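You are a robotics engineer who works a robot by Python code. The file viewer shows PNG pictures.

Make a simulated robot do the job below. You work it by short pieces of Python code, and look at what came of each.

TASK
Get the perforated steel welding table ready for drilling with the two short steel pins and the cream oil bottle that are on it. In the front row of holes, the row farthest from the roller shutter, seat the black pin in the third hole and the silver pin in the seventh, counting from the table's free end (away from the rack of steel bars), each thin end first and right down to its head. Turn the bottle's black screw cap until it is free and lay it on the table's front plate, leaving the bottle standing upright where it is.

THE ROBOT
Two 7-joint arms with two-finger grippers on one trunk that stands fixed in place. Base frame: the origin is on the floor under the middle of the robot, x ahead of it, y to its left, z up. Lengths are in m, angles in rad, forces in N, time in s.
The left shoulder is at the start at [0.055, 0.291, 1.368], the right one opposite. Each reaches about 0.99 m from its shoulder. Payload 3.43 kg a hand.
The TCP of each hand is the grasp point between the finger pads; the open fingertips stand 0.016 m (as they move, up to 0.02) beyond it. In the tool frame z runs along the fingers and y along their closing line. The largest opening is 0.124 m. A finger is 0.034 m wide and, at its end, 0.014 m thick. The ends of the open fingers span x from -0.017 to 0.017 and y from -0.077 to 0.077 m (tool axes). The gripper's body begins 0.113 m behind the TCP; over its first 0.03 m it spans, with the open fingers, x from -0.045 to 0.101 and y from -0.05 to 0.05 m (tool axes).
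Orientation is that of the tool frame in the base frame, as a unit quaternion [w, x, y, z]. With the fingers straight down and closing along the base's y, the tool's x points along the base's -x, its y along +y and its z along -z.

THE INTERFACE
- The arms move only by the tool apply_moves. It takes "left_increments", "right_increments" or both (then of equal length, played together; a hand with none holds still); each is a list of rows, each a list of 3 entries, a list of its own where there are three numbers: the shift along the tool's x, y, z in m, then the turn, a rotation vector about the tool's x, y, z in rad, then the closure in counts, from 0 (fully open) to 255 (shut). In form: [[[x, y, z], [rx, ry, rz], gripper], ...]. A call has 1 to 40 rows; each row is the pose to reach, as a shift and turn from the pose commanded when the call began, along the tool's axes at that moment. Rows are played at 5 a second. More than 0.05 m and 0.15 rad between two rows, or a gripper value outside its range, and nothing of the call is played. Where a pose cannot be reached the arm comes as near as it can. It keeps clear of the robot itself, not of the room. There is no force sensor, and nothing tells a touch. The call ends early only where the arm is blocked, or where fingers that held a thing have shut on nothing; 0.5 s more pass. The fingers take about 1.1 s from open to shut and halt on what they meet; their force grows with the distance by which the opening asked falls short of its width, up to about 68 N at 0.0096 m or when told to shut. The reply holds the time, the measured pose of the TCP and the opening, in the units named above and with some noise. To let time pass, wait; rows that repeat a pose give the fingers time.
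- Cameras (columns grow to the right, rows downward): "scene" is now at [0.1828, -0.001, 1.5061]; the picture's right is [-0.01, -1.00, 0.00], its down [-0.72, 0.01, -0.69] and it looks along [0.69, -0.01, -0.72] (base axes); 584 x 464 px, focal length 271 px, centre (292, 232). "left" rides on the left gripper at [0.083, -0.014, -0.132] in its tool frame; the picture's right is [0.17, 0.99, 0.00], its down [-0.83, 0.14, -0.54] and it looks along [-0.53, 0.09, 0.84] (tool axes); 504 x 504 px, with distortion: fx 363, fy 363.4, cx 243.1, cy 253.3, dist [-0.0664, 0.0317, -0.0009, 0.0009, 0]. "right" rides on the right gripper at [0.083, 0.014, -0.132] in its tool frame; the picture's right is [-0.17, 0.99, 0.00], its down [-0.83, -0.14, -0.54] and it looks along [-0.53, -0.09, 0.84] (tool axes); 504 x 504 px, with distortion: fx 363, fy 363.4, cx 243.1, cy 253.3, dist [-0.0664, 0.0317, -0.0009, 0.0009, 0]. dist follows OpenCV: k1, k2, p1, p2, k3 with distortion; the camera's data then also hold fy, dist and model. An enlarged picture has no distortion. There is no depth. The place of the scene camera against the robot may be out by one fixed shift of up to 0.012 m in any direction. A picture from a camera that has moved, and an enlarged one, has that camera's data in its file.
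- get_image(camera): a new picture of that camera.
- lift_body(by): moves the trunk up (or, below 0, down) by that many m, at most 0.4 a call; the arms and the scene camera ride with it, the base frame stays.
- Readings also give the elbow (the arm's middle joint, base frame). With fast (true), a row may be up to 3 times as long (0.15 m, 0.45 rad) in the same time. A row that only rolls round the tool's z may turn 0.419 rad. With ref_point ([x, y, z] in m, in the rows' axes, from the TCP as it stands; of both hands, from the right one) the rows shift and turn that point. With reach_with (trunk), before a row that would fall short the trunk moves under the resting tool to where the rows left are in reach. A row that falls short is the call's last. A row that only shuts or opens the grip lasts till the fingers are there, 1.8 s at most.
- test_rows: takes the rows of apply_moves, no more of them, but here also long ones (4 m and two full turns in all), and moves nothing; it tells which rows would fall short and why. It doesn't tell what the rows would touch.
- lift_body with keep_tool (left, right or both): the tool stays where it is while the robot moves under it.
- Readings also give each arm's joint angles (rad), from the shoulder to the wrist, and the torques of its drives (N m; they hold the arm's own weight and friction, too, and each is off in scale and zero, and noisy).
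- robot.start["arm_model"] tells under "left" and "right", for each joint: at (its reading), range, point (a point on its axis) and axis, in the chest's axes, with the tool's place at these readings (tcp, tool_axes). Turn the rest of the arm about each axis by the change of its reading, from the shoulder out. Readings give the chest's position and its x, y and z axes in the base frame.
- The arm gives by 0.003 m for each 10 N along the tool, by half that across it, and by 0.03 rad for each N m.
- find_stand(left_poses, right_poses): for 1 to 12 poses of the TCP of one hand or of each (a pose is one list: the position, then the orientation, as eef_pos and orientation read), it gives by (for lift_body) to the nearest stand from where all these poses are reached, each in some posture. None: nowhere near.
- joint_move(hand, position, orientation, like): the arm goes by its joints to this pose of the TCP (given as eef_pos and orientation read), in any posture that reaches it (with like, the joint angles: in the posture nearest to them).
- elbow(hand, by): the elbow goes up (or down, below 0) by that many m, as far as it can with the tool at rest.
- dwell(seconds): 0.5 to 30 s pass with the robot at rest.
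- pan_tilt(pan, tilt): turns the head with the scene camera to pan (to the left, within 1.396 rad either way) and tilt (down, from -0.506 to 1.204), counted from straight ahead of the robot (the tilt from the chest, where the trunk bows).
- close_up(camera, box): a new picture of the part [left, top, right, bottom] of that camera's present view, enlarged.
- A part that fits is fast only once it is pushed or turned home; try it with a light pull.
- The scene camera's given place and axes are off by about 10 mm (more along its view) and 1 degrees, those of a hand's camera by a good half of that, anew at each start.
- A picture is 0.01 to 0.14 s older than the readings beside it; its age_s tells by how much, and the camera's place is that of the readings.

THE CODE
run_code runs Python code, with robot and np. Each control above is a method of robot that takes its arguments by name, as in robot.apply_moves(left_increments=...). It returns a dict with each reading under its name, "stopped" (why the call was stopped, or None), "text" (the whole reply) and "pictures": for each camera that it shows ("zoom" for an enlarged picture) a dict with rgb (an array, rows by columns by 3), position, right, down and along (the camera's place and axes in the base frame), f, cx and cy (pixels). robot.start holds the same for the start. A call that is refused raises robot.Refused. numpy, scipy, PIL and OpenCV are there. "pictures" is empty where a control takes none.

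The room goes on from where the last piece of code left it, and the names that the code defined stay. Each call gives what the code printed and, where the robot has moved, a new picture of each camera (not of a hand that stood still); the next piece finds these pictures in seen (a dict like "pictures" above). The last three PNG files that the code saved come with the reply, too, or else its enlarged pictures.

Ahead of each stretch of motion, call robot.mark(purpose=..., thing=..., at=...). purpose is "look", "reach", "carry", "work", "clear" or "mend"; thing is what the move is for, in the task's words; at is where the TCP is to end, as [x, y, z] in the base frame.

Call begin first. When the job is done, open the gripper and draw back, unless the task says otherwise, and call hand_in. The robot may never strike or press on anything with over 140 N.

Request:
begin()

```text
The code runs in /workdir/runs/start0.
t: 0.0
left_eef_pos: [0.4983, 0.1244, 1.2817]
left_orientation: [0.0, -0.001, 1.0, 0.0]
left_gripper_width: 0.1237
left_joint angles: [2.601, 0.298, -1.806, 1.714, -1.459, 0.628, 2.946]
left_joint torques: [20.96, 0.49, 8.89, -6.58, 0.05, -0.02, 0.08]
left_elbow: [0.3535, 0.3747, 1.5952]
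right_eef_pos: [0.4946, -0.289, 1.3459]
right_orientation: [0.0, 0.0, 1.0, 0.0]
right_gripper_width: 0.1241
right_joint angles: [2.911, 0.534, -2.159, 1.742, -1.459, 0.794, 2.569]
right_joint torques: [17.9, -5.51, 7.21, -4.18, -0.17, 0.08, -0.18]
right_elbow: [0.2609, -0.4644, 1.6487]
trunk travel left (down, up): [-0.517, 0.073]
chest position: [0.0372, 0.0003, 1.3762]
chest axes: [[0.9368, 0.0002, -0.3498], [-0.0002, 1.0, 0.0], [0.3498, 0.0001, 0.9368]]
head pan, tilt: [-0.01, 0.808]
at 0 s; pictures: scene, right, left
```

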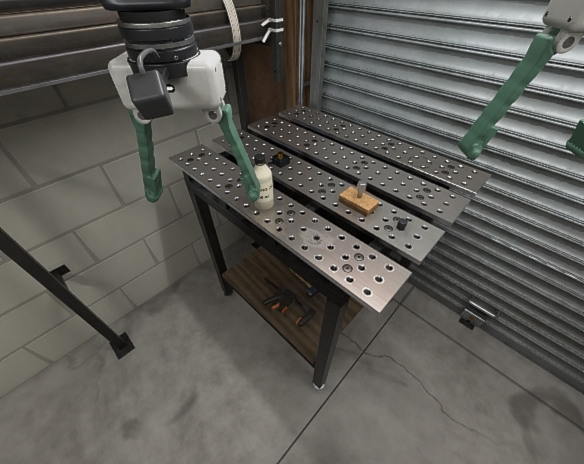

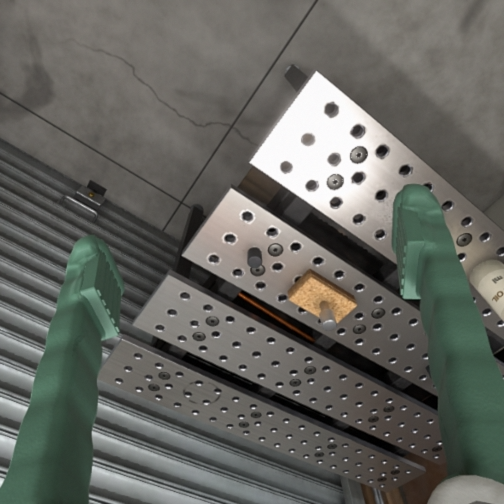

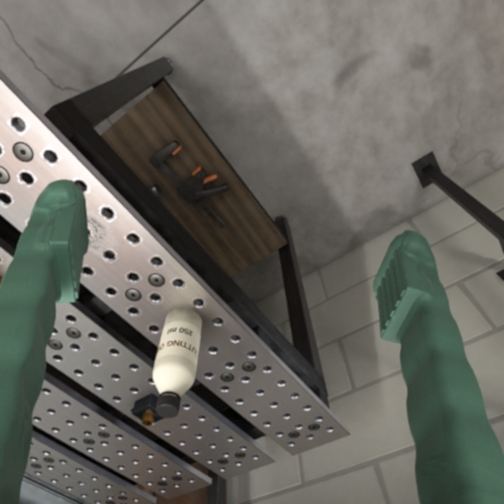

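```python
from PIL import Image
import cv2
s=robot.start
print(s.keys())
for k,v in s['pictures'].items():
    print(k,{a:(b if a!='rgb' else b.shape) for a,b in v.items()})
print(s['arm_model'])
z1=robot.close_up(camera='scene',box=[320,160,440,260])
z2=robot.close_up(camera='scene',box=[270,210,420,325])
z3=robot.close_up(camera='scene',box=[210,135,320,225])
print(z1['text'])
print({a:(b if a!='rgb' else b.shape) for a,b in z1['pictures']['zoom'].items()})
```

```text
dict_keys(['stopped', 'text', 't', 'left_eef_pos', 'left_orientation', 'left_gripper_width', 'left_joint angles', 'left_joint torques', 'left_elbow', 'right_eef_pos', 'right_orientation', 'right_gripper_width', 'right_joint angles', 'right_joint torques', 'right_elbow', 'trunk travel left (down, up)', 'chest position', 'chest axes', 'head pan, tilt', 'pictures', 'arm_model'])
scene {'position': array([ 1.8280e-01, -1.0000e-03,  1.5061e+00]), 'right': array([-0.0107, -0.9999,  0.    ]), 'down': array([-0.7227,  0.0078, -0.6911]), 'along': array([ 0.6911, -0.0074, -0.7227]), 'f': 270.9, 'cx': 292.0, 'cy': 232.0, 'age_s': 0.028, 'rgb': (464, 584, 3)}
right {'position': array([ 0.4103, -0.275 ,  1.477 ]), 'right': array([1.653e-01, 9.863e-01, 9.000e-04]), 'down': array([ 0.8303, -0.1397,  0.5396]), 'along': array([ 0.5323, -0.0885, -0.842 ]), 'f': 363.0, 'cx': 243.1, 'cy': 253.3, 'fy': 363.4, 'dist': array([-0.0664,  0.0317, -0.0009,  0.0009,  0.    ]), 'model': 'radial', 'age_s': 0.029, 'rgb': (504, 504, 3)}
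left {'position': array([0.4153, 0.1109, 1.4128]), 'right': array([-1.669e-01,  9.859e-01,  5.000e-04]), 'down': array([0.8306, 0.1404, 0.5389]), 'along': array([ 0.5312,  0.0903, -0.8424]), 'f': 363.0, 'cx': 243.1, 'cy': 253.3, 'fy': 363.4, 'dist': array([-0.0664,  0.0317, -0.0009,  0.0009,  0.    ]), 'model': 'radial', 'age_s': 0.021, 'rgb': (504, 504, 3)}
{'left': {'at': [2.60037, 0.29845, -1.80589, 1.71479, -1.45997, 0.62919, 2.94524], 'range': [[-1.15192, 2.96706], [-0.40143, 2.56563], [-2.56563, 2.56563], [0.03491, 2.51327], [-1.46608, 1.46608], [-2.00713, 2.00713], [-3.00197, 3.00197]], 'point': [[0.02, 0.2161, 0.0], [0.02, 0.291, 0.0], [0.0768, 0.3249, 0.0946], [0.2206, 0.3743, 0.3192], [0.3129, 0.1149, 0.3476], [0.379, 0.1241, 0.303], [0.3982, 0.1241, 0.2515]], 'axis': [[0.0, -1.0, 0.0], [-0.8571, 0.0, 0.5152], [-0.4924, -0.2941, -0.8192], [0.7982, 0.2226, -0.5597], [-0.5371, -0.1578, -0.8286], [-0.1828, 0.9808, -0.0683], [-0.3498, 0.0, 0.9368]], 'slides': [False, False, False, False, False, False, False], 'tcp': [0.4647, 0.1241, 0.0735], 'tool_axes': [[-0.9368, -0.0001, -0.3498], [-0.0001, 1.0, -0.0001], [0.3498, 0.0, -0.9368]]}, 'right': {'at': [2.91138, 0.53407, -2.1581, 1.74236, -1.45997, 0.79482, 2.56912], 'range': [[-1.15192, 2.96706], [-0.40143, 2.56563], [-2.56563, 2.56563], [0.03491, 2.51327], [-1.46608, 1.46608], [-2.00713, 2.00713], [-3.00197, 3.00197]], 'point': [[0.02, -0.216, 0.0], [0.02, -0.291, 0.0], [0.0427, -0.3497, 0.0967], [0.116, -0.4638, 0.3317], [0.2888, -0.258, 0.398], [0.3536, -0.289, 0.3621], [0.3728, -0.289, 0.3106]], 'axis': [[0.0, -1.0, 0.0], [0.9736, 0.0, -0.2281], [0.1963, -0.509, 0.838], [-0.7461, 0.477, 0.4645], [0.302, -0.3793, 0.8746], [0.5072, 0.8408, 0.1895], [0.3498, 0.0001, -0.9368]], 'slides': [False, False, False, False,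 False, False, False], 'tcp': [0.4393, -0.289, 0.1326], 'tool_axes': [[-0.9368, -0.0003, -0.3498], [-0.0003, 1.0, 0.0], [0.3498, 0.0001, -0.9368]]}}
4.64 times; it has an f, cx and cy of its own
{'position': array([ 1.8280e-01, -1.0000e-03,  1.5061e+00]), 'right': array([-0.0107, -0.9999,  0.    ]), 'down': array([-0.7227,  0.0078, -0.6911]), 'along': array([ 0.6911, -0.0074, -0.7227]), 'f': 1256.9, 'cx': -116.3, 'cy': 334.1, 'age_s': 0.028, 'rgb': (464, 584, 3)}
at 0 s; pictures: 002_zoom.png, 003_zoom.png, 004_zoom.png
```

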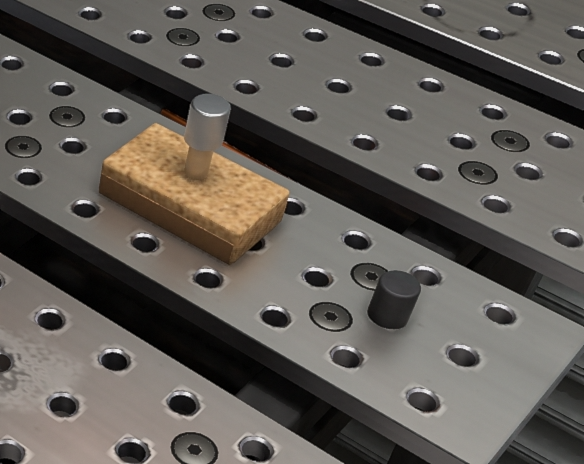

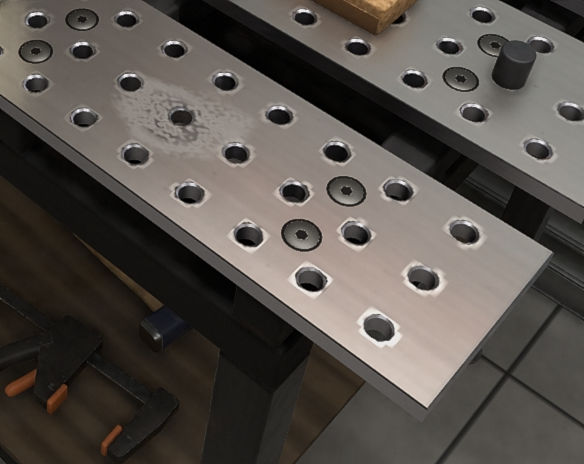

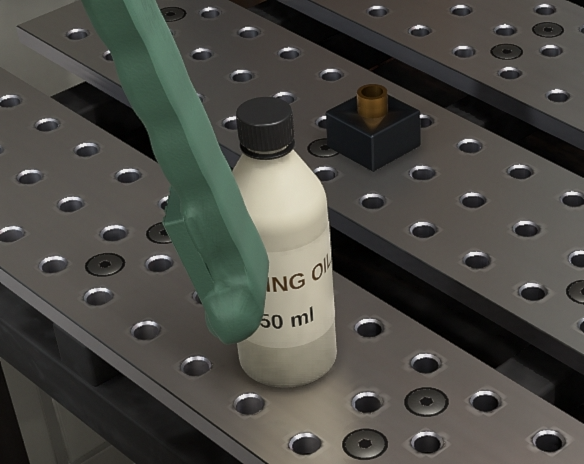

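```python
Z={}
Z['s1']=z1['pictures']['zoom'];Z['s2']=z2['pictures']['zoom'];Z['s3']=z3['pictures']['zoom']
Z['r1']=robot.close_up(camera='right',box=[215,195,370,350])['pictures']['zoom']
Z['r2']=robot.close_up(camera='right',box=[245,50,465,270])['pictures']['zoom']
Z['l1']=robot.close_up(camera='left',box=[90,270,260,440])['pictures']['zoom']
for k in ['r1','r2','l1']:
    print({a:(b if a!='rgb' else b.shape) for a,b in Z[k].items()})
```

```text
{'position': array([ 0.4103, -0.275 ,  1.477 ]), 'right': array([1.653e-01, 9.863e-01, 9.000e-04]), 'down': array([ 0.8303, -0.1397,  0.5396]), 'along': array([ 0.5323, -0.0885, -0.842 ]), 'f': 1168.2, 'cx': 90.8, 'cy': 188.9, 'age_s': 0.029, 'rgb': (504, 504, 3)}
{'position': array([ 0.4103, -0.275 ,  1.477 ]), 'right': array([1.653e-01, 9.863e-01, 9.000e-04]), 'down': array([ 0.8303, -0.1397,  0.5396]), 'along': array([ 0.5323, -0.0885, -0.842 ]), 'f': 807.5, 'cx': -4.1, 'cy': 465.2, 'age_s': 0.029, 'rgb': (504, 504, 3)}
{'position': array([0.4153, 0.1109, 1.4128]), 'right': array([-1.669e-01,  9.859e-01,  5.000e-04]), 'down': array([0.8306, 0.1404, 0.5389]), 'along': array([ 0.5312,  0.0903, -0.8424]), 'f': 1046.4, 'cx': 453.9, 'cy': -48.3, 'age_s': 0.021, 'rgb': (504, 504, 3)}
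at 0 s; pictures: 005_zoom.png, 006_zoom.png, 007_zoom.png
```

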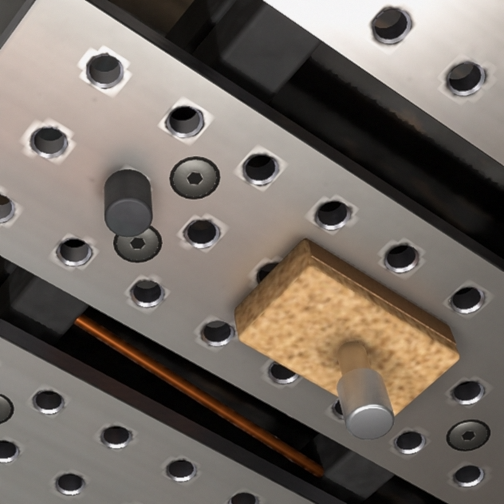

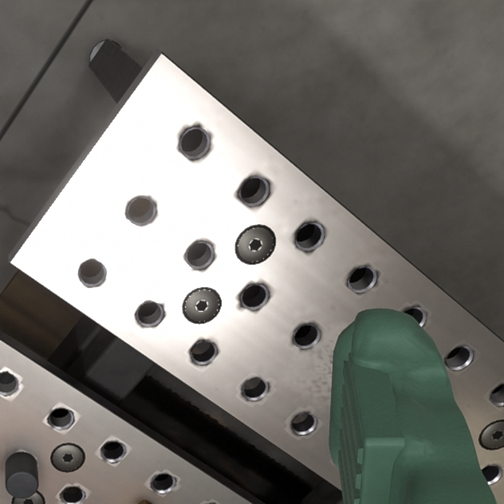

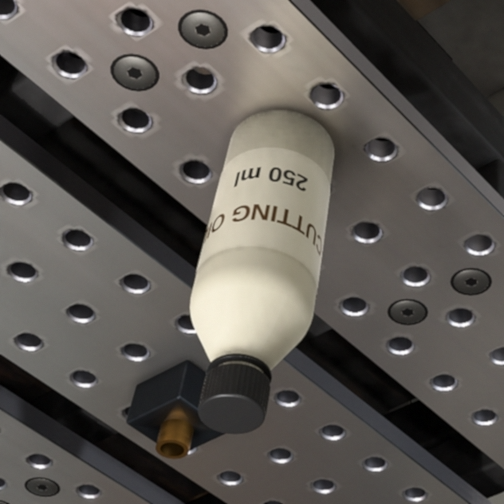

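```python
from scipy.spatial.transform import Rotation as Rot
from scipy.optimize import least_squares
np.set_printoptions(precision=4,suppress=True,linewidth=150)
def camR(c):
    R=np.array([c['right'],c['down'],c['along']]).T
    u,_,vt=np.linalg.svd(R); return u@vt
def ray(c,u,v):
    if 'dist' in c:
        K=np.array([[c['f'],0,c['cx']],[0,c['fy'],c['cy']],[0,0,1]])
        x,y=cv2.undistortPoints(np.array([[[u,v]]],float),K,np.array(c['dist']))[0,0]
    else: x,y=(u-c['cx'])/c['f'],(v-c['cy'])/c['f']
    d=camR(c)@np.array([x,y,1]); return np.array(c['position']),d/np.linalg.norm(d)
def proj(c,P):
    P=np.atleast_2d(P); q=(P-c['position'])@camR(c)
    if 'dist' in c:
        K=np.array([[c['f'],0,c['cx']],[0,c['fy'],c['cy']],[0,0,1]])
        return cv2.projectPoints(q,np.zeros(3),np.zeros(3),K,np.array(c['dist']))[0][:,0]
    return np.c_[q[:,0]/q[:,2]*c['f']+c['cx'],q[:,1]/q[:,2]*c['f']+c['cy']]
def tri(*obs):
    A=np.zeros((3,3));b=np.zeros(3);rs=[]
    for c,u,v in obs:
        o,d=ray(c,u,v);M=np.eye(3)-np.outer(d,d);A+=M;b+=M@o;rs.append((o,M))
    p=np.linalg.solve(A,b); return p,[round(float(np.linalg.norm(M@(p-o))),4) for o,M in rs]
def onz(c,u,v,z):
    o,d=ray(c,u,v); return o+d*(z-o[2])/d[2]
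for n,a,b in [('h1',(379,328),(194,143)),('h2',(311,279),(253,191)),('h3',(248,234),(308,235)),('h4',(189,192),(361,279)),('h6',(83,116),(458,357)),('m1',(422,278),(141,210)),('b1',(464,232),(92,273)),('corner',(426,407),(162,54)),('corner2',(552,252),(10,261))]:
    print(n,*tri((Z['s2'],*a),(Z['r2'],*b)))
print('blacktop',*tri((Z['s1'],398,284),(Z['r1'],129,217)))
print('silvtop',*tri((Z['s1'],209,105),(Z['r1'],370,421)))
print('captop',*tri((Z['s3'],265,110),(Z['l1'],231,412)))
print('screw',*tri((Z['s3'],365,443),(Z['l1'],202,29)))
print('screw',*tri((Z['s3'],426,401),(Z['l1'],135,72)))
```

```text
h1 [ 0.5232 -0.1763  0.9534] [0.008, 0.008]
h2 [ 0.5577 -0.141   0.9548] [0.008, 0.008]
h3 [ 0.5916 -0.106   0.956 ] [0.0076, 0.0076]
h4 [ 0.6266 -0.0707  0.9566] [0.0081, 0.0081]
h6 [ 0.6942 -0.001   0.9593] [0.0082, 0.0082]
m1 [ 0.5588 -0.2108  0.9527] [0.0078, 0.0078]
b1 [ 0.5945 -0.2461  0.9525] [0.0083, 0.0083]
corner [ 0.4715 -0.1925  0.9529] [0.0075, 0.0075]
corner2 [ 0.5784 -0.2987  0.9511] [0.0078, 0.0078]
blacktop [ 0.7358 -0.3149  0.9793] [0.0089, 0.0089]
silvtop [ 0.8351 -0.2086  1.0417] [0.009, 0.009]
captop [0.8896 0.0831 1.096 ] [0.0076, 0.0076]
screw [0.8029 0.0298 0.9146] [0.0052, 0.0052]
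screw [ 0.8382 -0.0079  0.9181] [0.0059, 0.0059]
at 0 s; pictures: none, as the robot has not moved
```

```python
# table frame: X along front row (from free end), Y toward robot side (so plate rows have negative Y), Z up. origin hole 1
def pnp(c,pts):
    P=np.array([[i*.05,-j*.05,0] for i,j,u,v in pts],float);uv=np.array([[u,v] for i,j,u,v in pts],float)
    K=np.array([[c['f'],0,c['cx']],[0,c['f'],c['cy']],[0,0,1]])
    T0=np.array([.523,-.176,.95]);R0=Rot.from_euler('z',.797).as_matrix()
    Rc=camR(c).T@R0;t=camR(c).T@(T0-c['position'])
    ok,r,t=cv2.solvePnP(P,uv,K,None,cv2.Rodrigues(Rc)[0],t.reshape(3,1).copy(),True)
    e=cv2.projectPoints(P,r,t,K,None)[0][:,0]-uv
    Rc=cv2.Rodrigues(r)[0];t=t.ravel()
    print(c['position']+camR(c)@t,Rot.from_matrix(camR(c)@Rc).as_euler('xyz',degrees=True),np.abs(e).max())
    return Rc,t
PS=pnp(Z['s2'],[(0,0,379,328),(1,0,311,279),(2,0,248,234),(3,0,189,192),(4,0,134,153),(5,0,83,116),(6,0,36,83),(0,1,422,278),(1,1,355,233),(2,1,293,191),(3,1,235,152),(4,1,181,117),(5,1,130,82),(6,1,82,50),(0,2,464,232),(1,2,398,190),(2,2,337,151),(3,2,279,115),(4,2,225,81),(5,2,175,49),(6,2,127,19)])
PR=pnp(Z['r2'],[(0,0,194,143),(1,0,253,191),(2,0,308,235),(3,0,361,279),(5,0,458,357),(0,1,141,210),(1,1,200,254),(2,1,255,296),(3,1,306,335),(0,2,92,273),(1,2,150,313),(2,2,204,351),(3,2,255,388),(4,2,304,423)])
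PL=pnp(Z['l1'],[(7,0,267,37),(8,0,326,96),(9,0,380,149),(10,0,431,198),(11,0,479,244),(6,1,135,20),(7,1,200,79),(10,1,367,233),(11,1,415,276),(12,1,460,317),(6,2,70,63),(7,2,135,119),(8,2,195,170),(11,2,354,306),(12,2,399,345)])
```

```text
[ 0.5199 -0.1815  0.9472] [ 0.4777  0.5699 45.0173] 1.0234986200085956
[ 0.5304 -0.1709  0.9509] [-0.4059 -0.8208 45.6542] 0.8808822521140485
[ 0.5253 -0.1795  0.9611] [ 0.1677  0.0961 45.2456] 1.240092337474664
at 0 s; pictures: none, as the robot has not moved
```

```python
def tcam(c,PP):
    Rc,t=PP
    d=dict(c);R=Rc.T;d['position']=-Rc.T@t;d['right'],d['down'],d['along']=R[:,0],R[:,1],R[:,2];return d
def ortho(ct,x0,x1,y0,y1,res=0.0005,z=0):
    xs=np.arange(x0,x1,res);ys=np.arange(y1,y0,-res)
    X,Y=np.meshgrid(xs,ys);P=np.c_[X.ravel(),Y.ravel(),np.full(X.size,z)]
    uv=proj(ct,P).reshape(X.shape+(2,)).astype(np.float32)
    return cv2.remap(ct['rgb'],uv[...,0],uv[...,1],cv2.INTER_CUBIC)
Z['s4']=robot.close_up(camera='scene',box=[225,140,455,320])['pictures']['zoom']
Z['r3']=robot.close_up(camera='right',box=[130,60,500,430])['pictures']['zoom']
o1=ortho(tcam(Z['s4'],PS),-.07,.65,-.5,.05,.0007)
o2=ortho(tcam(Z['r3'],PR),-.07,.65,-.5,.05,.0007)
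Image.fromarray(o1).save('o1.png');Image.fromarray(o2).save('o2.png')
print('blacktop',*tri((tcam(Z['s1'],PS),398,284),(tcam(Z['r1'],PR),129,217)))
print('silvtop',*tri((tcam(Z['s1'],PS),209,105),(tcam(Z['r1'],PR),370,421)))
print('captop',*tri((tcam(Z['s3'],PS),265,110),(tcam(Z['l1'],PL),231,412)))
```

```text
blacktop [ 0.0518 -0.2528  0.0238] [0.0005, 0.0005]
silvtop [ 0.2029 -0.2531  0.0817] [0.0005, 0.0005]
captop [ 0.4175 -0.0471  0.168 ] [0.0, 0.0]
at 0 s; pictures: o1.png, o2.png
```

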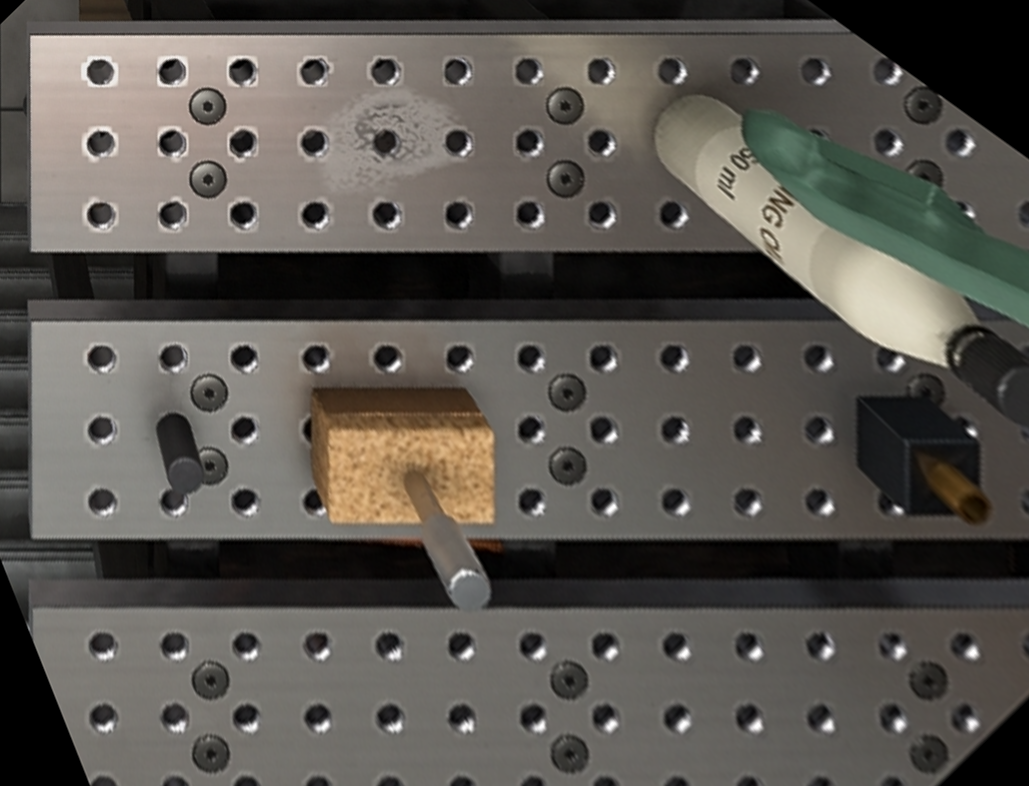

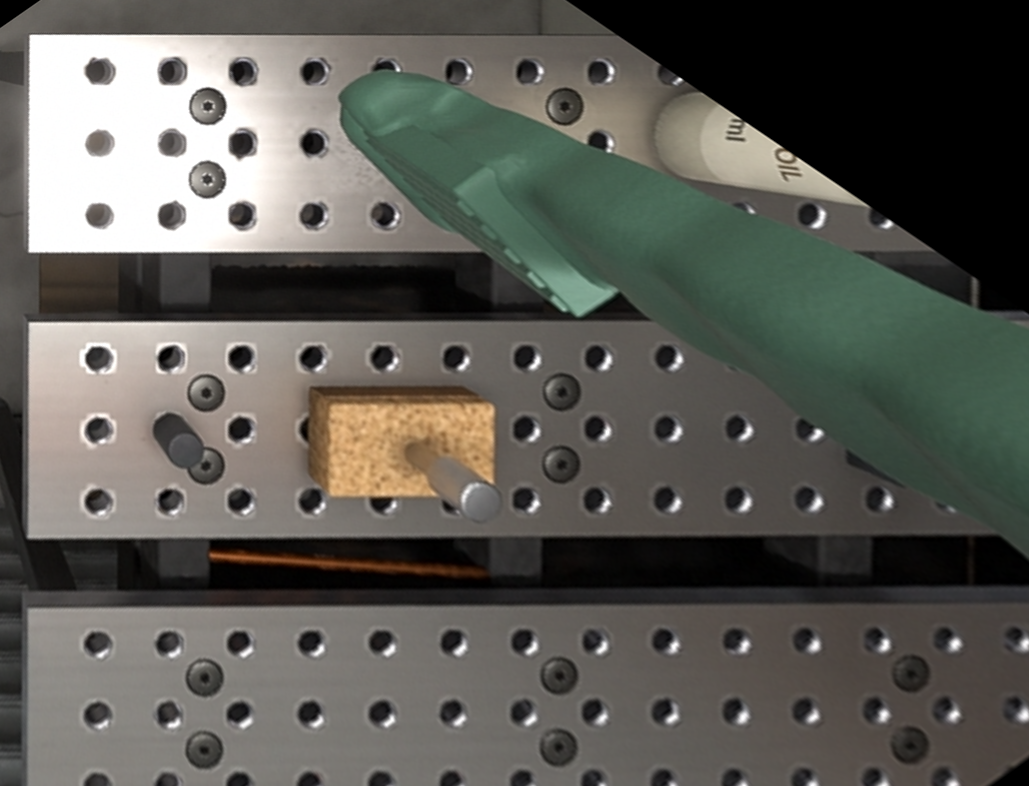

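```python
def cu(cam,u,v,h):
    W,H=(584,464) if cam=='scene' else (504,504)
    w=h*W/H
    u=min(max(u,w),W-w);v=min(max(v,h),H-h)
    return robot.close_up(camera=cam,box=[int(u-w),int(v-h),int(u+w),int(v+h)])['pictures']['zoom']
Z['sa']=cu('scene',361,192,22);Z['sb']=cu('scene',402,224,18);Z['sc']=cu('scene',261,166,20);Z['sd']=cu('scene',334,268,18)
Z['ra']=cu('right',324,305,28);Z['rb']=cu('right',255,257,22);Z['la']=cu('left',171,395,32);Z['rd']=cu('right',383,152,25)
Image.fromarray(np.vstack([np.hstack([Z['sa']['rgb'],Z['sb']['rgb']]),np.hstack([Z['sc']['rgb'],Z['sd']['rgb']])])).save('a.png')
Image.fromarray(np.vstack([np.hstack([Z['ra']['rgb'],Z['rb']['rgb']]),np.hstack([Z['la']['rgb'],Z['rd']['rgb']])])).save('b.png')
```

```text
at 0 s; pictures: a.png, b.png
```

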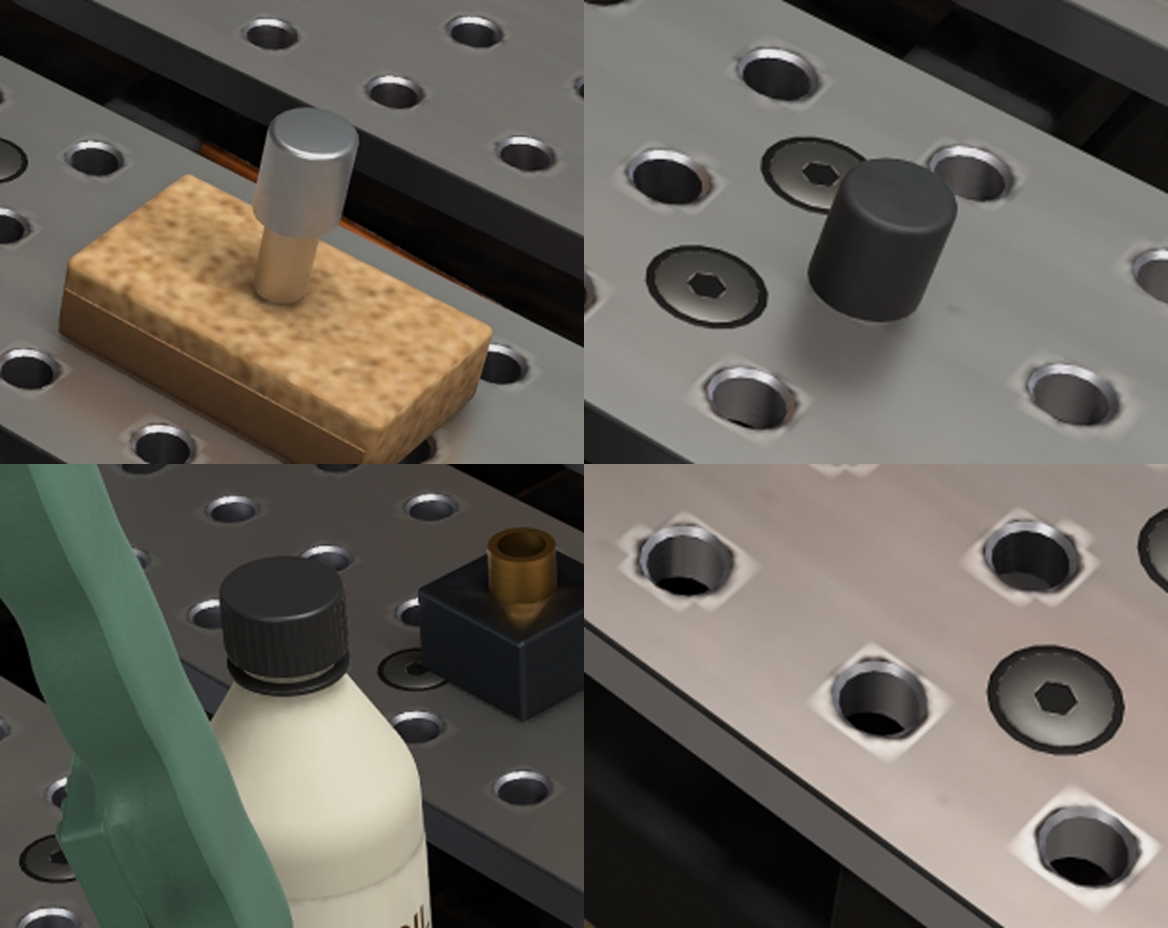

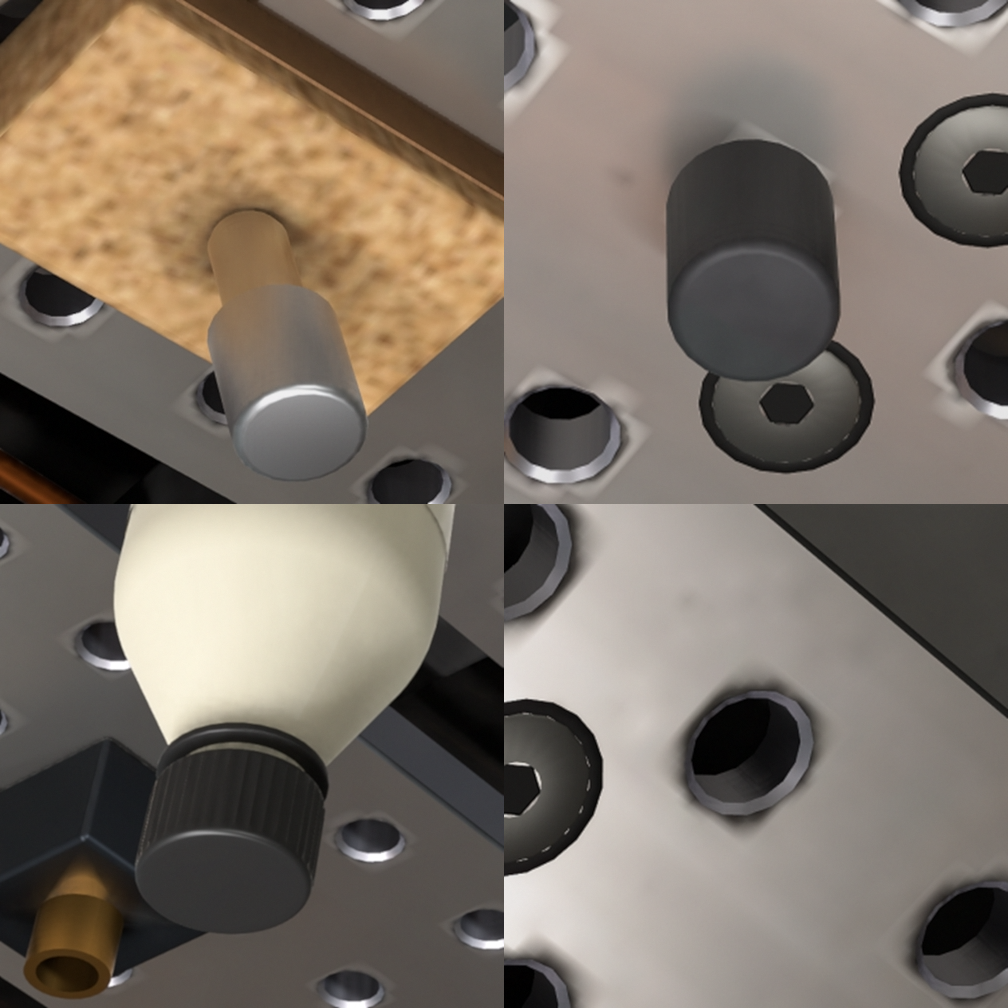

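```python
import time
from scipy.ndimage import map_coordinates,gaussian_filter,gaussian_filter1d
def ringfit(ct,x,y,z,r0,search=.006,sign=1,dr=.0012,ang=None):
    g=gaussian_filter(np.log(ct['rgb'].astype(float).mean(2)+25),0.8)
    th=np.linspace(0,2*np.pi,72,endpoint=False) if ang is None else ang
    n=len(th)
    def samp(P):
        uv=proj(ct,P.reshape(-1,3));return map_coordinates(g,[uv[:,1]-.5*OFF,uv[:,0]-.5*OFF],order=1,mode='constant',cval=np.nan).reshape(P.shape[:-1])
    U=np.c_[np.cos(th),np.sin(th),0*th]
    if search>0:
        d=np.arange(-search,search+1e-9,.0004);DX,DY=np.meshgrid(d,d);C=np.stack([x+DX,y+DY,0*DX+z],-1)
        e=samp(C[:,:,None]+U*(r0+.0008))-samp(C[:,:,None]+U*(r0-.0007))
        e=np.abs(e) if sign==0 else e*sign
        sc=np.nan_to_num(np.clip(e,-.4,.4)).mean(2);k=np.unravel_index(sc.argmax(),sc.shape);c=C[k]
    else: c=np.array([x,y,z])
    rs=np.arange(r0-dr,r0+dr,.00005)
    pr=samp(c+U[:,None]*rs[None,:,None]);ok=~np.isnan(pr).any(1)
    if ok.sum()<n*.5: return None
    gr=gaussian_filter1d(np.nan_to_num(pr),3,axis=1,order=1);gr=np.abs(gr) if sign==0 else gr*sign
    k=gr.argmax(1);P=(c+U*rs[k][:,None])[ok&(gr.max(1)>.004)]
    if len(P)<n*.5: return None
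    f=lambda p:np.hypot(P[:,0]-p[0],P[:,1]-p[1])-p[2]
    r=least_squares(f,[c[0],c[1],r0],loss='cauchy',f_scale=.00012,x_scale=.001)
    return r.x,(np.abs(r.fun)<.0003).sum()/n
OFF=0
SCR=[(.075+.25*a,-.05-.2*b+sg*.026) for a in range(3) for b in range(4) for sg in(1,-1)]
def screws(cam,full,PP,search=.008,verbose=False):
    ct=tcam(full,PP);out=[]
    H,W=full['rgb'].shape[:2]
    for k,(x,y) in enumerate(SCR):
        q=(np.array([x,y,0])-ct['position'])@camR(ct)
        if q[2]<.05 or np.hypot(q[0],q[1])/q[2]>1.3: continue
        u,v=proj(ct,[x,y,0])[0]
        if not(8<u<W-8 and 8<v<H-8): continue
        h=max(30,full['f']*.028/q[2])
        zc=cu(cam,u,v,h);zt=tcam(zc,PP)
        r=ringfit(zt,x,y,0,.0128,search)
        if r is None or r[1]<.75: continue
        uv=proj(zt,[r[0][0],r[0][1],0])[0]
        out.append((k,(uv[0]-zc['cx'])/zc['f'],(uv[1]-zc['cy'])/zc['f']))
        if verbose: print(cam,k,((r[0]-[x,y,0])*1000).round(2),round(r[1],2))
    return out
t0=time.time()
P0=s['pictures']
oS=screws('scene',P0['scene'],PS,verbose=True);oR=screws('right',P0['right'],PR,verbose=True);oL=screws('left',P0['left'],PL,verbose=True)
print(time.time()-t0)
Image.fromarray(Z['sa']['rgb'][:50,:50]).save('a.png')
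```

```text
scene 0 [-0.47  0.03 13.25] 1.0
scene 1 [-0.22  0.89 13.24] 1.0
scene 2 [ 0.46 -0.42 13.22] 1.0
scene 4 [ 1.49 -1.66 13.23] 0.99
scene 5 [ 1.66 -0.84 13.25] 0.97
scene 6 [ 2.39 -3.12 13.32] 0.93
scene 7 [ 2.64 -2.74 13.31] 0.97
scene 8 [-0.49  0.29 13.25] 1.0
scene 9 [-0.19  1.27 13.24] 1.0
scene 10 [ 0.88 -0.37 13.25] 0.99
scene 11 [ 1.19  0.32 13.23] 0.97
scene 12 [ 2.15 -1.54 13.3 ] 0.99
scene 13 [ 2.47 -0.99 13.26] 0.89
scene 14 [ 3.61 -3.78 13.33] 0.88
scene 15 [ 3.93 -3.03 13.35] 0.82
scene 16 [ 0.02  0.68 13.23] 1.0
scene 20 [ 3.46 -1.72 13.39] 0.99
scene 21 [ 3.9  -1.22 13.35] 0.99
scene 22 [ 5.14 -3.72 13.44] 0.88
scene 23 [ 5.53 -3.25 13.45] 0.88
right 0 [ 0.62 -0.2  13.36] 1.0
right 1 [ 0.4   0.48 13.35] 1.0
right 2 [-0.25 -0.99 13.33] 1.0
right 3 [-0.53  0.05 13.35] 0.75
right 4 [-1.3  -0.44 13.22] 1.0
right 5 [-1.46  0.88 13.21] 1.0
right 6 [-2.33  1.37 13.14] 1.0
right 7 [-2.49  2.98 13.11] 0.97
right 8 [ 0.68 -0.34 13.29] 1.0
right 10 [-0.96 -0.35 13.26] 1.0
right 11 [-1.62  0.9  13.21] 1.0
right 12 [-2.94  0.98 13.11] 1.0
right 13 [-3.22  2.46 13.12] 0.99
right 14 [-4.52  3.5  13.06] 0.97
right 15 [-5.04  5.36 13.  ] 0.99
right 20 [-6.33  2.36 13.06] 0.94
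right 21 [-7.1   4.12 13.03] 0.96
right 22 [-8.82  5.71 12.89] 1.0
right 23 [-9.    7.71 12.83] 0.93
left 0 [-0.41 -1.38 13.41] 1.0
left 8 [ 0.57 -0.57 13.33] 1.0
left 9 [ 0.67  0.17 13.34] 1.0
left 10 [ 0.83 -1.72 13.31] 1.0
left 11 [ 0.87 -1.05 13.27] 0.9
left 16 [ 0.4   0.23 13.25] 1.0
left 17 [ 0.38  1.08 13.24] 1.0
left 20 [ 1.26 -1.45 13.21] 1.0
left 21 [ 1.44 -0.79 13.24] 1.0
left 22 [ 1.72 -2.88 13.25] 0.99
left 23 [ 1.89 -2.33 13.26] 1.0
38.7032732963562
at 0 s; pictures: a.png
```

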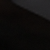

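```python
VIEWS=[('scene',P0['scene'],oS),('right',P0['right'],oR),('left',P0['left'],oL)]
CI={'scene':0,'right':1,'left':2}
def scr3(dy): return np.array([(.075+.25*a,-.05-.2*b+sg*dy,0) for a in range(3) for b in range(4) for sg in(1,-1)])
def ba(VIEWS,sscale=.003,vp=.0004,vr=.0012):
    nv=len(VIEWS)
    def unpack(p): return p[:3],p[3],p[4],p[5],p[6:24].reshape(3,6),p[24:].reshape(nv,6)
    def pose(c,m,v):
        R=camR(c);return c['position']+R@(m[:3]+v[:3]),R@Rot.from_rotvec(m[3:]+v[3:]).as_matrix()
    def f(p):
        T,yaw,sc,dy,M,V=unpack(p);Rt=Rot.from_euler('z',yaw).as_matrix();W=T+scr3(dy)@Rt.T*(1+sc)
        r=[]
        for (cam,c,ob),v in zip(VIEWS,V):
            o,R=pose(c,M[CI[cam]],v);ob=np.array(ob);q=(W[ob[:,0].astype(int)]-o)@R
            r+=list(((q[:,:2]/q[:,2:]-ob[:,1:])/2e-4).ravel())
        global nobs;nobs=len(r)
        sg=np.array([[.007,.007,.012,.012,.012,.012],[.004,.004,.006,.007,.007,.007],[.004,.004,.006,.007,.007,.007]])
        return np.r_[r,(M/sg).ravel(),(V/np.array([vp]*3+[vr]*3)).ravel(),sc/sscale]
    p0=np.r_[.525,-.177,.953,.79,0,.0255,np.zeros(18+6*nv)]
    r=least_squares(f,p0,x_scale=.001)
    sd=np.sqrt(np.diag(np.linalg.inv(r.jac.T@r.jac)))
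    T,yaw,sc,dy,M,V=unpack(r.x);Rt=Rot.from_euler('z',yaw).as_matrix()
    print('T',T,sd[:3],'yaw',np.degrees([yaw,sd[3]]),'sc',round(sc,4),round(sd[4],4),'dy',round(dy,5),'rms',r.fun[:nobs].std().round(2),'max',np.abs(r.fun[:nobs]).max().round(2))
    print('M',M*1000);print('V',(V*1000).round(1))
    PP=[]
    for (cam,c,ob),v in zip(VIEWS,V):
        o,R=pose(c,M[CI[cam]],v);PP.append((R.T@Rt,R.T@(T-o)/(1+sc)))
    return T,Rt,yaw,M,PP
T,Rt,yaw,M,PPs=ba(VIEWS)
PS,PR,PL=PPs[:3]
print('blacktop',*tri((tcam(Z['sb'],PS),899-584,196),(tcam(Z['rb'],PR),754-504,314)))
print('silvtop',*tri((tcam(Z['sa'],PS),313,134),(tcam(Z['ra'],PR),299,434)))
print('captop',*tri((tcam(Z['sc'],PS),282,588-464),(tcam(Z['la'],PL),224,882-504)))
for i in range(3):
    r=robot.get_image(camera='right');print(r['text'],r['pictures']['right']['position'],r['pictures']['right']['along'])
```

```text
T [ 0.5273 -0.1761  0.9575] [0.0032 0.0027 0.0039] yaw [45.3944  0.2526] sc -0.0003 0.0029 dy 0.0255 rms 0.3 max 1.64
M [[-3.5703 -7.7853 -5.3129  8.0598 -3.9111 -0.7226]
 [-1.7241  1.2399 -2.2181  2.3147 -6.5182 -0.2399]
 [ 0.9027 -3.2743  5.1206 -5.1895  3.5148 -0.4308]]
V [[-0.  -0.  -0.   0.1 -0.  -0. ]
 [-0.   0.  -0.   0.1 -0.2 -0. ]
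 [ 0.  -0.   0.  -0.2  0.1 -0. ]]
blacktop [ 0.0503 -0.251   0.0265] [0.0003, 0.0003]
silvtop [ 0.2003 -0.2511  0.0844] [0.0001, 0.0001]
captop [ 0.4157 -0.0462  0.1694] [0.0, 0.0]
taken [ 0.4103 -0.275   1.477 ] [ 0.5323 -0.0885 -0.842 ]
taken [ 0.4103 -0.275   1.477 ] [ 0.5323 -0.0885 -0.842 ]
taken [ 0.4103 -0.275   1.477 ] [ 0.5323 -0.0885 -0.842 ]
at 0 s; pictures: none, as the robot has not moved
```

```python
def draw(ct,circs,sc=1,col=(255,0,0)):
    im=cv2.resize(ct['rgb'],None,fx=sc,fy=sc,interpolation=cv2.INTER_CUBIC).copy()
    th=np.linspace(0,2*np.pi,48,endpoint=False)
    for x,y,z,r in circs:
        uv=proj(ct,np.c_[x+r*np.cos(th),y+r*np.sin(th),z+0*th])
        for u,v in (uv+.5)*sc-.5: cv2.circle(im,(int(round(u)),int(round(v))),1,col,-1)
    return im
bl=[(.05,-.25,0,.0125),(.05,-.25,.028,.011)]
sv=[(.2,-.25,.086,.011),(.2,-.25,.058,.0125),(.2,-.25,.03,.0075)]
bx,by=.4155,-.046
bt=[(bx,by,.17,.016),(bx,by,.15,.017),(bx,by,.003,.028),(bx,by,.11,.028),(bx,by,.06,.028)]
Image.fromarray(np.vstack([np.hstack([draw(tcam(Z['sa'],PS),sv),draw(tcam(Z['sb'],PS),bl)]),np.hstack([draw(tcam(Z['sc'],PS),bt),draw(tcam(Z['sd'],PS),[(.1,0,0,.0095),(.1,0,-.0015,.008),(.1,0,-.016,.008)])])])).save('a.png')
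Image.fromarray(np.vstack([np.hstack([draw(tcam(Z['ra'],PR),sv),draw(tcam(Z['rb'],PR),bl)]),np.hstack([draw(tcam(Z['la'],PL),bt),draw(tcam(Z['l1'],PL),bt)])])).save('b.png')
```

```text
at 0 s; pictures: a.png, b.png
```

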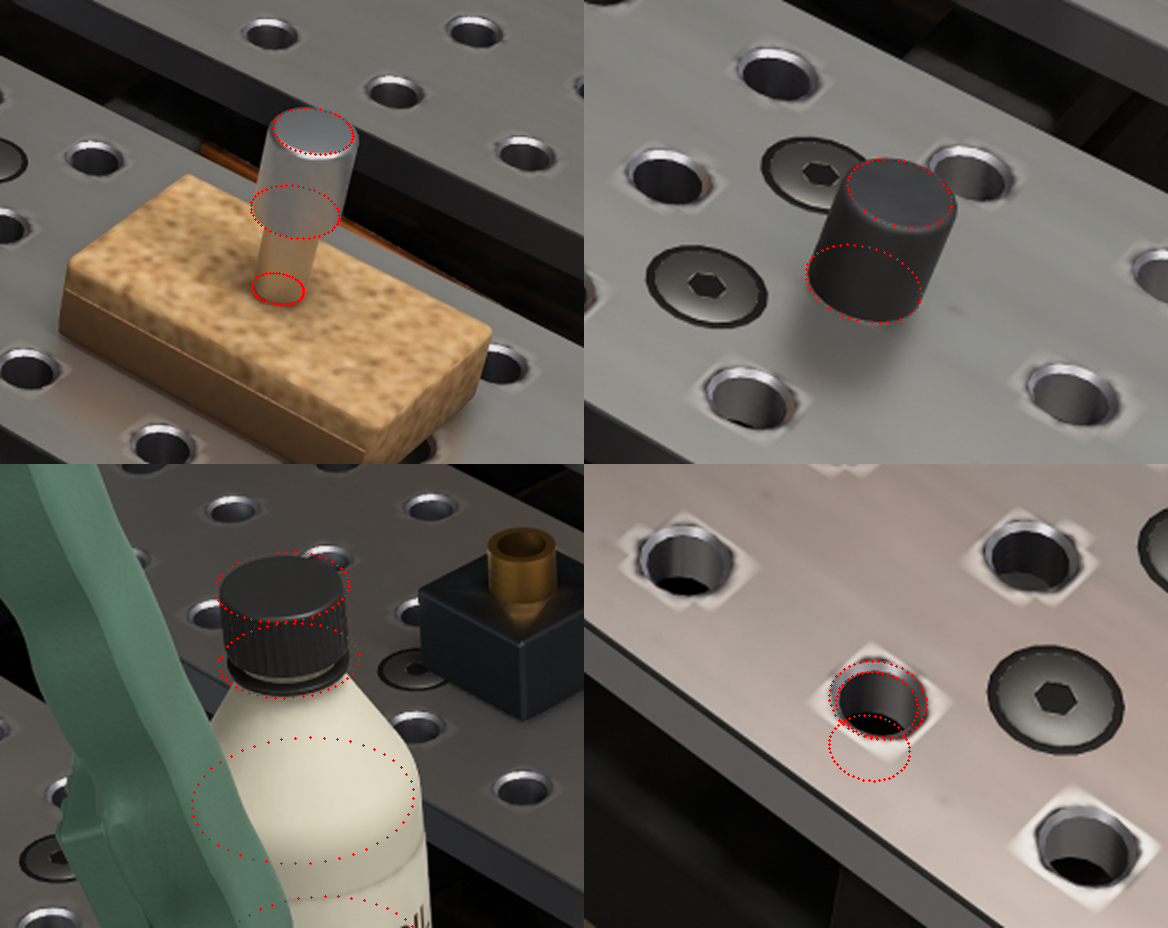

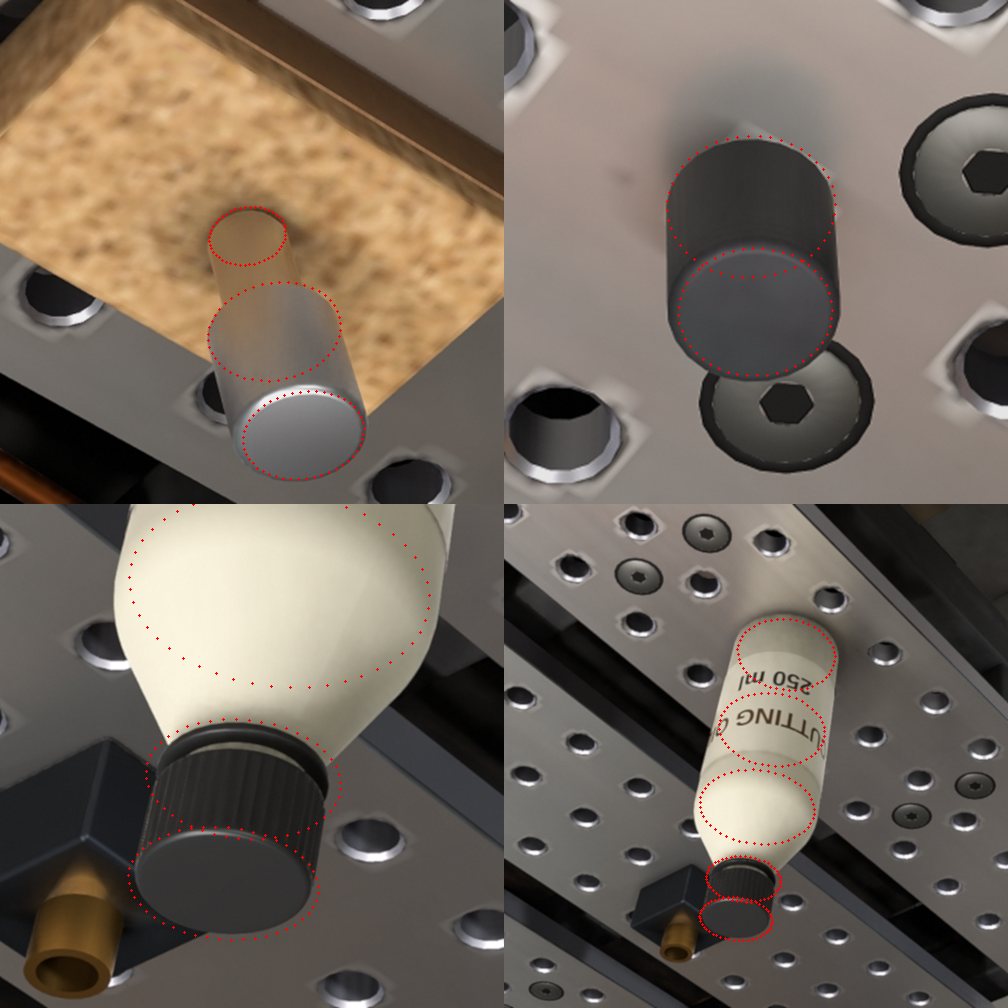

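```python
def tb(x,y,z): return T+Rt@np.array([x,y,z])
def q2R(q): return Rot.from_quat([q[1],q[2],q[3],q[0]]).as_matrix()
def R2q(R):
    q=Rot.from_matrix(R).as_quat();return [q[3],q[0],q[1],q[2]]
RD=np.diag([-1.,1,-1])
def down(deg): return Rot.from_euler('z',deg,degrees=True).as_matrix()@RD
def side(head,pitch,camup=True):
    h,p=np.radians([head,pitch]);z=np.array([np.cos(h)*np.cos(p),np.sin(h)*np.cos(p),-np.sin(p)])
    y=np.array([np.sin(h),-np.cos(h),0])*(1 if camup else -1);return np.c_[np.cross(y,z),y,z]
def pq(p,R): return [float(a) for a in list(p)+R2q(R)]
cap=tb(bx,by,.163);print(cap,tb(.05,-.25,.02),tb(.2,-.25,.08),tb(.1,0,.02),tb(.3,0,.02))
def fs(**k):
    try: print(robot.find_stand(**k)['text'])
    except Exception as e: print('ref',e)
for a in (0,45,-45,90):
    print(a);fs(right_poses=[pq(tb(*p),down(a)) for p in [(.05,-.25,.02),(.05,-.25,.09),(.2,-.25,.075),(.2,-.25,.13),(.1,0,.02),(.1,0,.09),(.3,0,.02),(.3,0,.09)]])
print('right cap');fs(right_poses=[pq(cap,down(0)),pq(cap+[0,0,.05],down(90))],left_poses=[pq(tb(bx,by,.07),side(-30,15))])
print('left cap');fs(left_poses=[pq(cap,down(0)),pq(cap+[0,0,.05],down(90))],right_poses=[pq(tb(bx,by,.07),side(40,20))])
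for h in('left','right'):
    m=s['arm_model'][h];p=np.array(m['point']);print(np.linalg.norm(np.diff(np.r_[p,[m['tcp']]],axis=0),axis=1))
```

```text
[0.8518 0.0874 1.1205] [ 0.7404 -0.3161  0.9775] [ 0.8457 -0.2093  1.0375] [ 0.5975 -0.1049  0.9775] [0.7379 0.0375 0.9775]
0
by: None
45
by: None
-45
by: None
90
by: None
right cap
by: None
left cap
by: None
[0.0749 0.1154 0.2712 0.2768 0.0803 0.055  0.19  ]
[0.075  0.1154 0.2713 0.2768 0.0803 0.055  0.19  ]
at 0 s; pictures: scene
```

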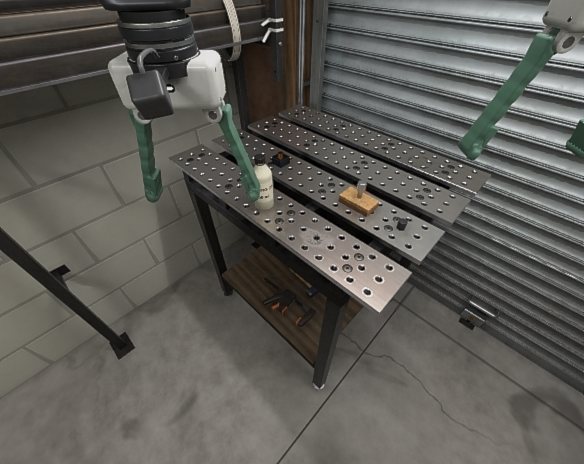

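```python
AM=s['arm_model']
def chest(r): return np.array(r['chest position']),np.array(r['chest axes']).T
CH=chest(s)
def rod(a,t):
    K=np.array([[0,-a[2],a[1]],[a[2],0,-a[0]],[-a[1],a[0],0]]);return np.eye(3)+np.sin(t)*K+(1-np.cos(t))*K@K
MM={h:dict(at=np.array(AM[h]['at']),p=np.array(AM[h]['point']),a=np.array(AM[h]['axis'])/np.linalg.norm(AM[h]['axis'],axis=1)[:,None],tcp=np.array(AM[h]['tcp']),R=np.array(AM[h]['tool_axes']).T,rg=np.array(AM[h]['range'])) for h in AM}
def fk(h,q,ch=None):
    ch=ch or CH;m=MM[h];R=ch[1].copy();t=ch[0].copy();pts=[];axs=[]
    for i in range(7):
        pts.append(R@m['p'][i]+t);axs.append(R@m['a'][i]);Q=rod(m['a'][i],q[i]-m['at'][i]);t=t+R@(m['p'][i]-Q@m['p'][i]);R=R@Q
    return R@m['tcp']+t,R@m['R'],np.array(pts),np.array(axs)
print(fk('right',s['right_joint angles'])[:3])
def ik(h,p,R,q0,ch=None,w=.002):
    rg=MM[h]['rg'];q0=np.clip(q0,rg[:,0]+.02,rg[:,1]-.02)
    def f(q):
        a,b,_,_=fk(h,q,ch);return np.r_[a-p,.3*Rot.from_matrix(b@R.T).as_rotvec(),w*(q-q0)]
    def J(q):
        a,b,P,A=fk(h,q,ch);return np.r_[np.cross(A,a-P).T,.3*A.T,w*np.eye(7)]
    r=least_squares(f,q0,J,bounds=(rg[:,0]+.01,rg[:,1]-.01),max_nfev=80)
    return r.x,np.linalg.norm(r.fun[:6])
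for n,p in [('black',tb(.05,-.25,.02)),('silver',tb(.2,-.25,.075)),('h3',tb(.1,0,.02)),('h7',tb(.3,0,.02)),('cap',cap)]:
  for h in ('right','left'):
    hd=np.degrees(np.arctan2(p[1]-(.291 if h=='left' else -.291),p[0]-.055))
    print(n,h,round(hd),[(pt,robot.find_stand(**{h+'_poses':[pq(p,side(hd,pt,False))]})['by']) for pt in (90,75,60,45,30)])
```

```text
(array([ 0.4956, -0.2888,  1.3465]), array([[-1.    , -0.0004,  0.0004],
       [-0.0005,  1.    , -0.0001],
       [-0.0004, -0.0001, -1.    ]]), array([[ 0.056 , -0.2157,  1.3692],
       [ 0.056 , -0.2907,  1.3692],
       [ 0.1111, -0.3494,  1.4518],
       [ 0.2621, -0.4634,  1.6463],
       [ 0.4473, -0.2578,  1.6478],
       [ 0.4955, -0.2887,  1.5914],
       [ 0.4954, -0.2887,  1.5365]]))
black right -2 [(90, -0.2), (75, -0.1), (60, 0.0), (45, 0.0), (30, 0.0)]
black left -42 [(90, None), (75, None), (60, None), (45, None), (30, None)]
silver right 6 [(90, None), (75, -0.2), (60, -0.2), (45, -0.1), (30, -0.1)]
silver left -32 [(90, None), (75, None), (60, None), (45, None), (30, None)]
h3 right 19 [(90, 0.0), (75, 0.0), (60, 0.0), (45, 0.0), (30, 0.0)]
h3 left -36 [(90, None), (75, -0.2), (60, 0.0), (45, 0.0), (30, 0.0)]
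h7 right 26 [(90, None), (75, -0.1), (60, -0.2), (45, -0.1), (30, -0.1)]
h7 left -20 [(90, None), (75, -0.2), (60, -0.1), (45, 0.0), (30, 0.0)]
cap right 25 [(90, None), (75, None), (60, None), (45, -0.1), (30, -0.2)]
cap left -14 [(90, None), (75, None), (60, -0.1), (45, -0.1), (30, -0.1)]
at 0 s; pictures: scene
```

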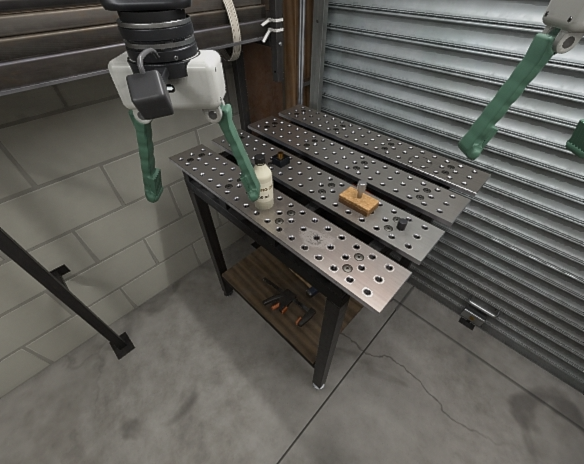

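```python
def corr(cam,c):
    m=M[CI[cam]];R=camR(c);d=dict(c);d['position']=c['position']+R@m[:3];R2=R@Rot.from_rotvec(m[3:]).as_matrix();d['right'],d['down'],d['along']=R2.T;return d
def dots(c,P,col=(255,0,0),im=None):
    im=c['rgb'].copy() if im is None else im
    for u,v in proj(c,np.array(P)): 
        if abs(u)<5e3 and abs(v)<5e3: cv2.circle(im,(int(round(u)),int(round(v))),2,col,-1)
    return im
Z['fa']=cu('scene',152,175,38);Z['fb']=cu('scene',248,178,38);Z['fc']=cu('scene',485,135,38)
Z['fd']=cu('left',405,285,70);Z['fe']=cu('left',70,240,70);Z['ff']=cu('right',92,290,70);Z['fg']=cu('right',420,245,70)
def fpts(r,h,w=None):
    w=w or r[h+'_gripper_width']/2
    P=[(x,sg*w,z) for sg in(1,-1) for x in(-.017,0,.017) for z in(.016,0,-.016)]
    return np.array(r[h+'_eef_pos'])+np.array(P)@q2R(r[h+'_orientation']).T
Image.fromarray(np.hstack([dots(corr('scene',Z['fa']),fpts(s,'left')),dots(corr('scene',Z['fb']),fpts(s,'left')),dots(corr('scene',Z['fc']),fpts(s,'right'))])).save('a.png')
Image.fromarray(np.vstack([np.hstack([dots(corr('left',Z[k]),fpts(s,'left')) for k in('fe','fd')]),np.hstack([dots(corr('right',Z[k]),fpts(s,'right')) for k in('ff','fg')])])).save('b.png')
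Z['rack']=robot.close_up(camera='scene',box=[0,0,330,262])['pictures']['zoom']
Image.fromarray(Z['rack']['rgb']).resize((1168,928)).save('c.png')
```

```text
at 0 s; pictures: a.png, b.png, c.png
```

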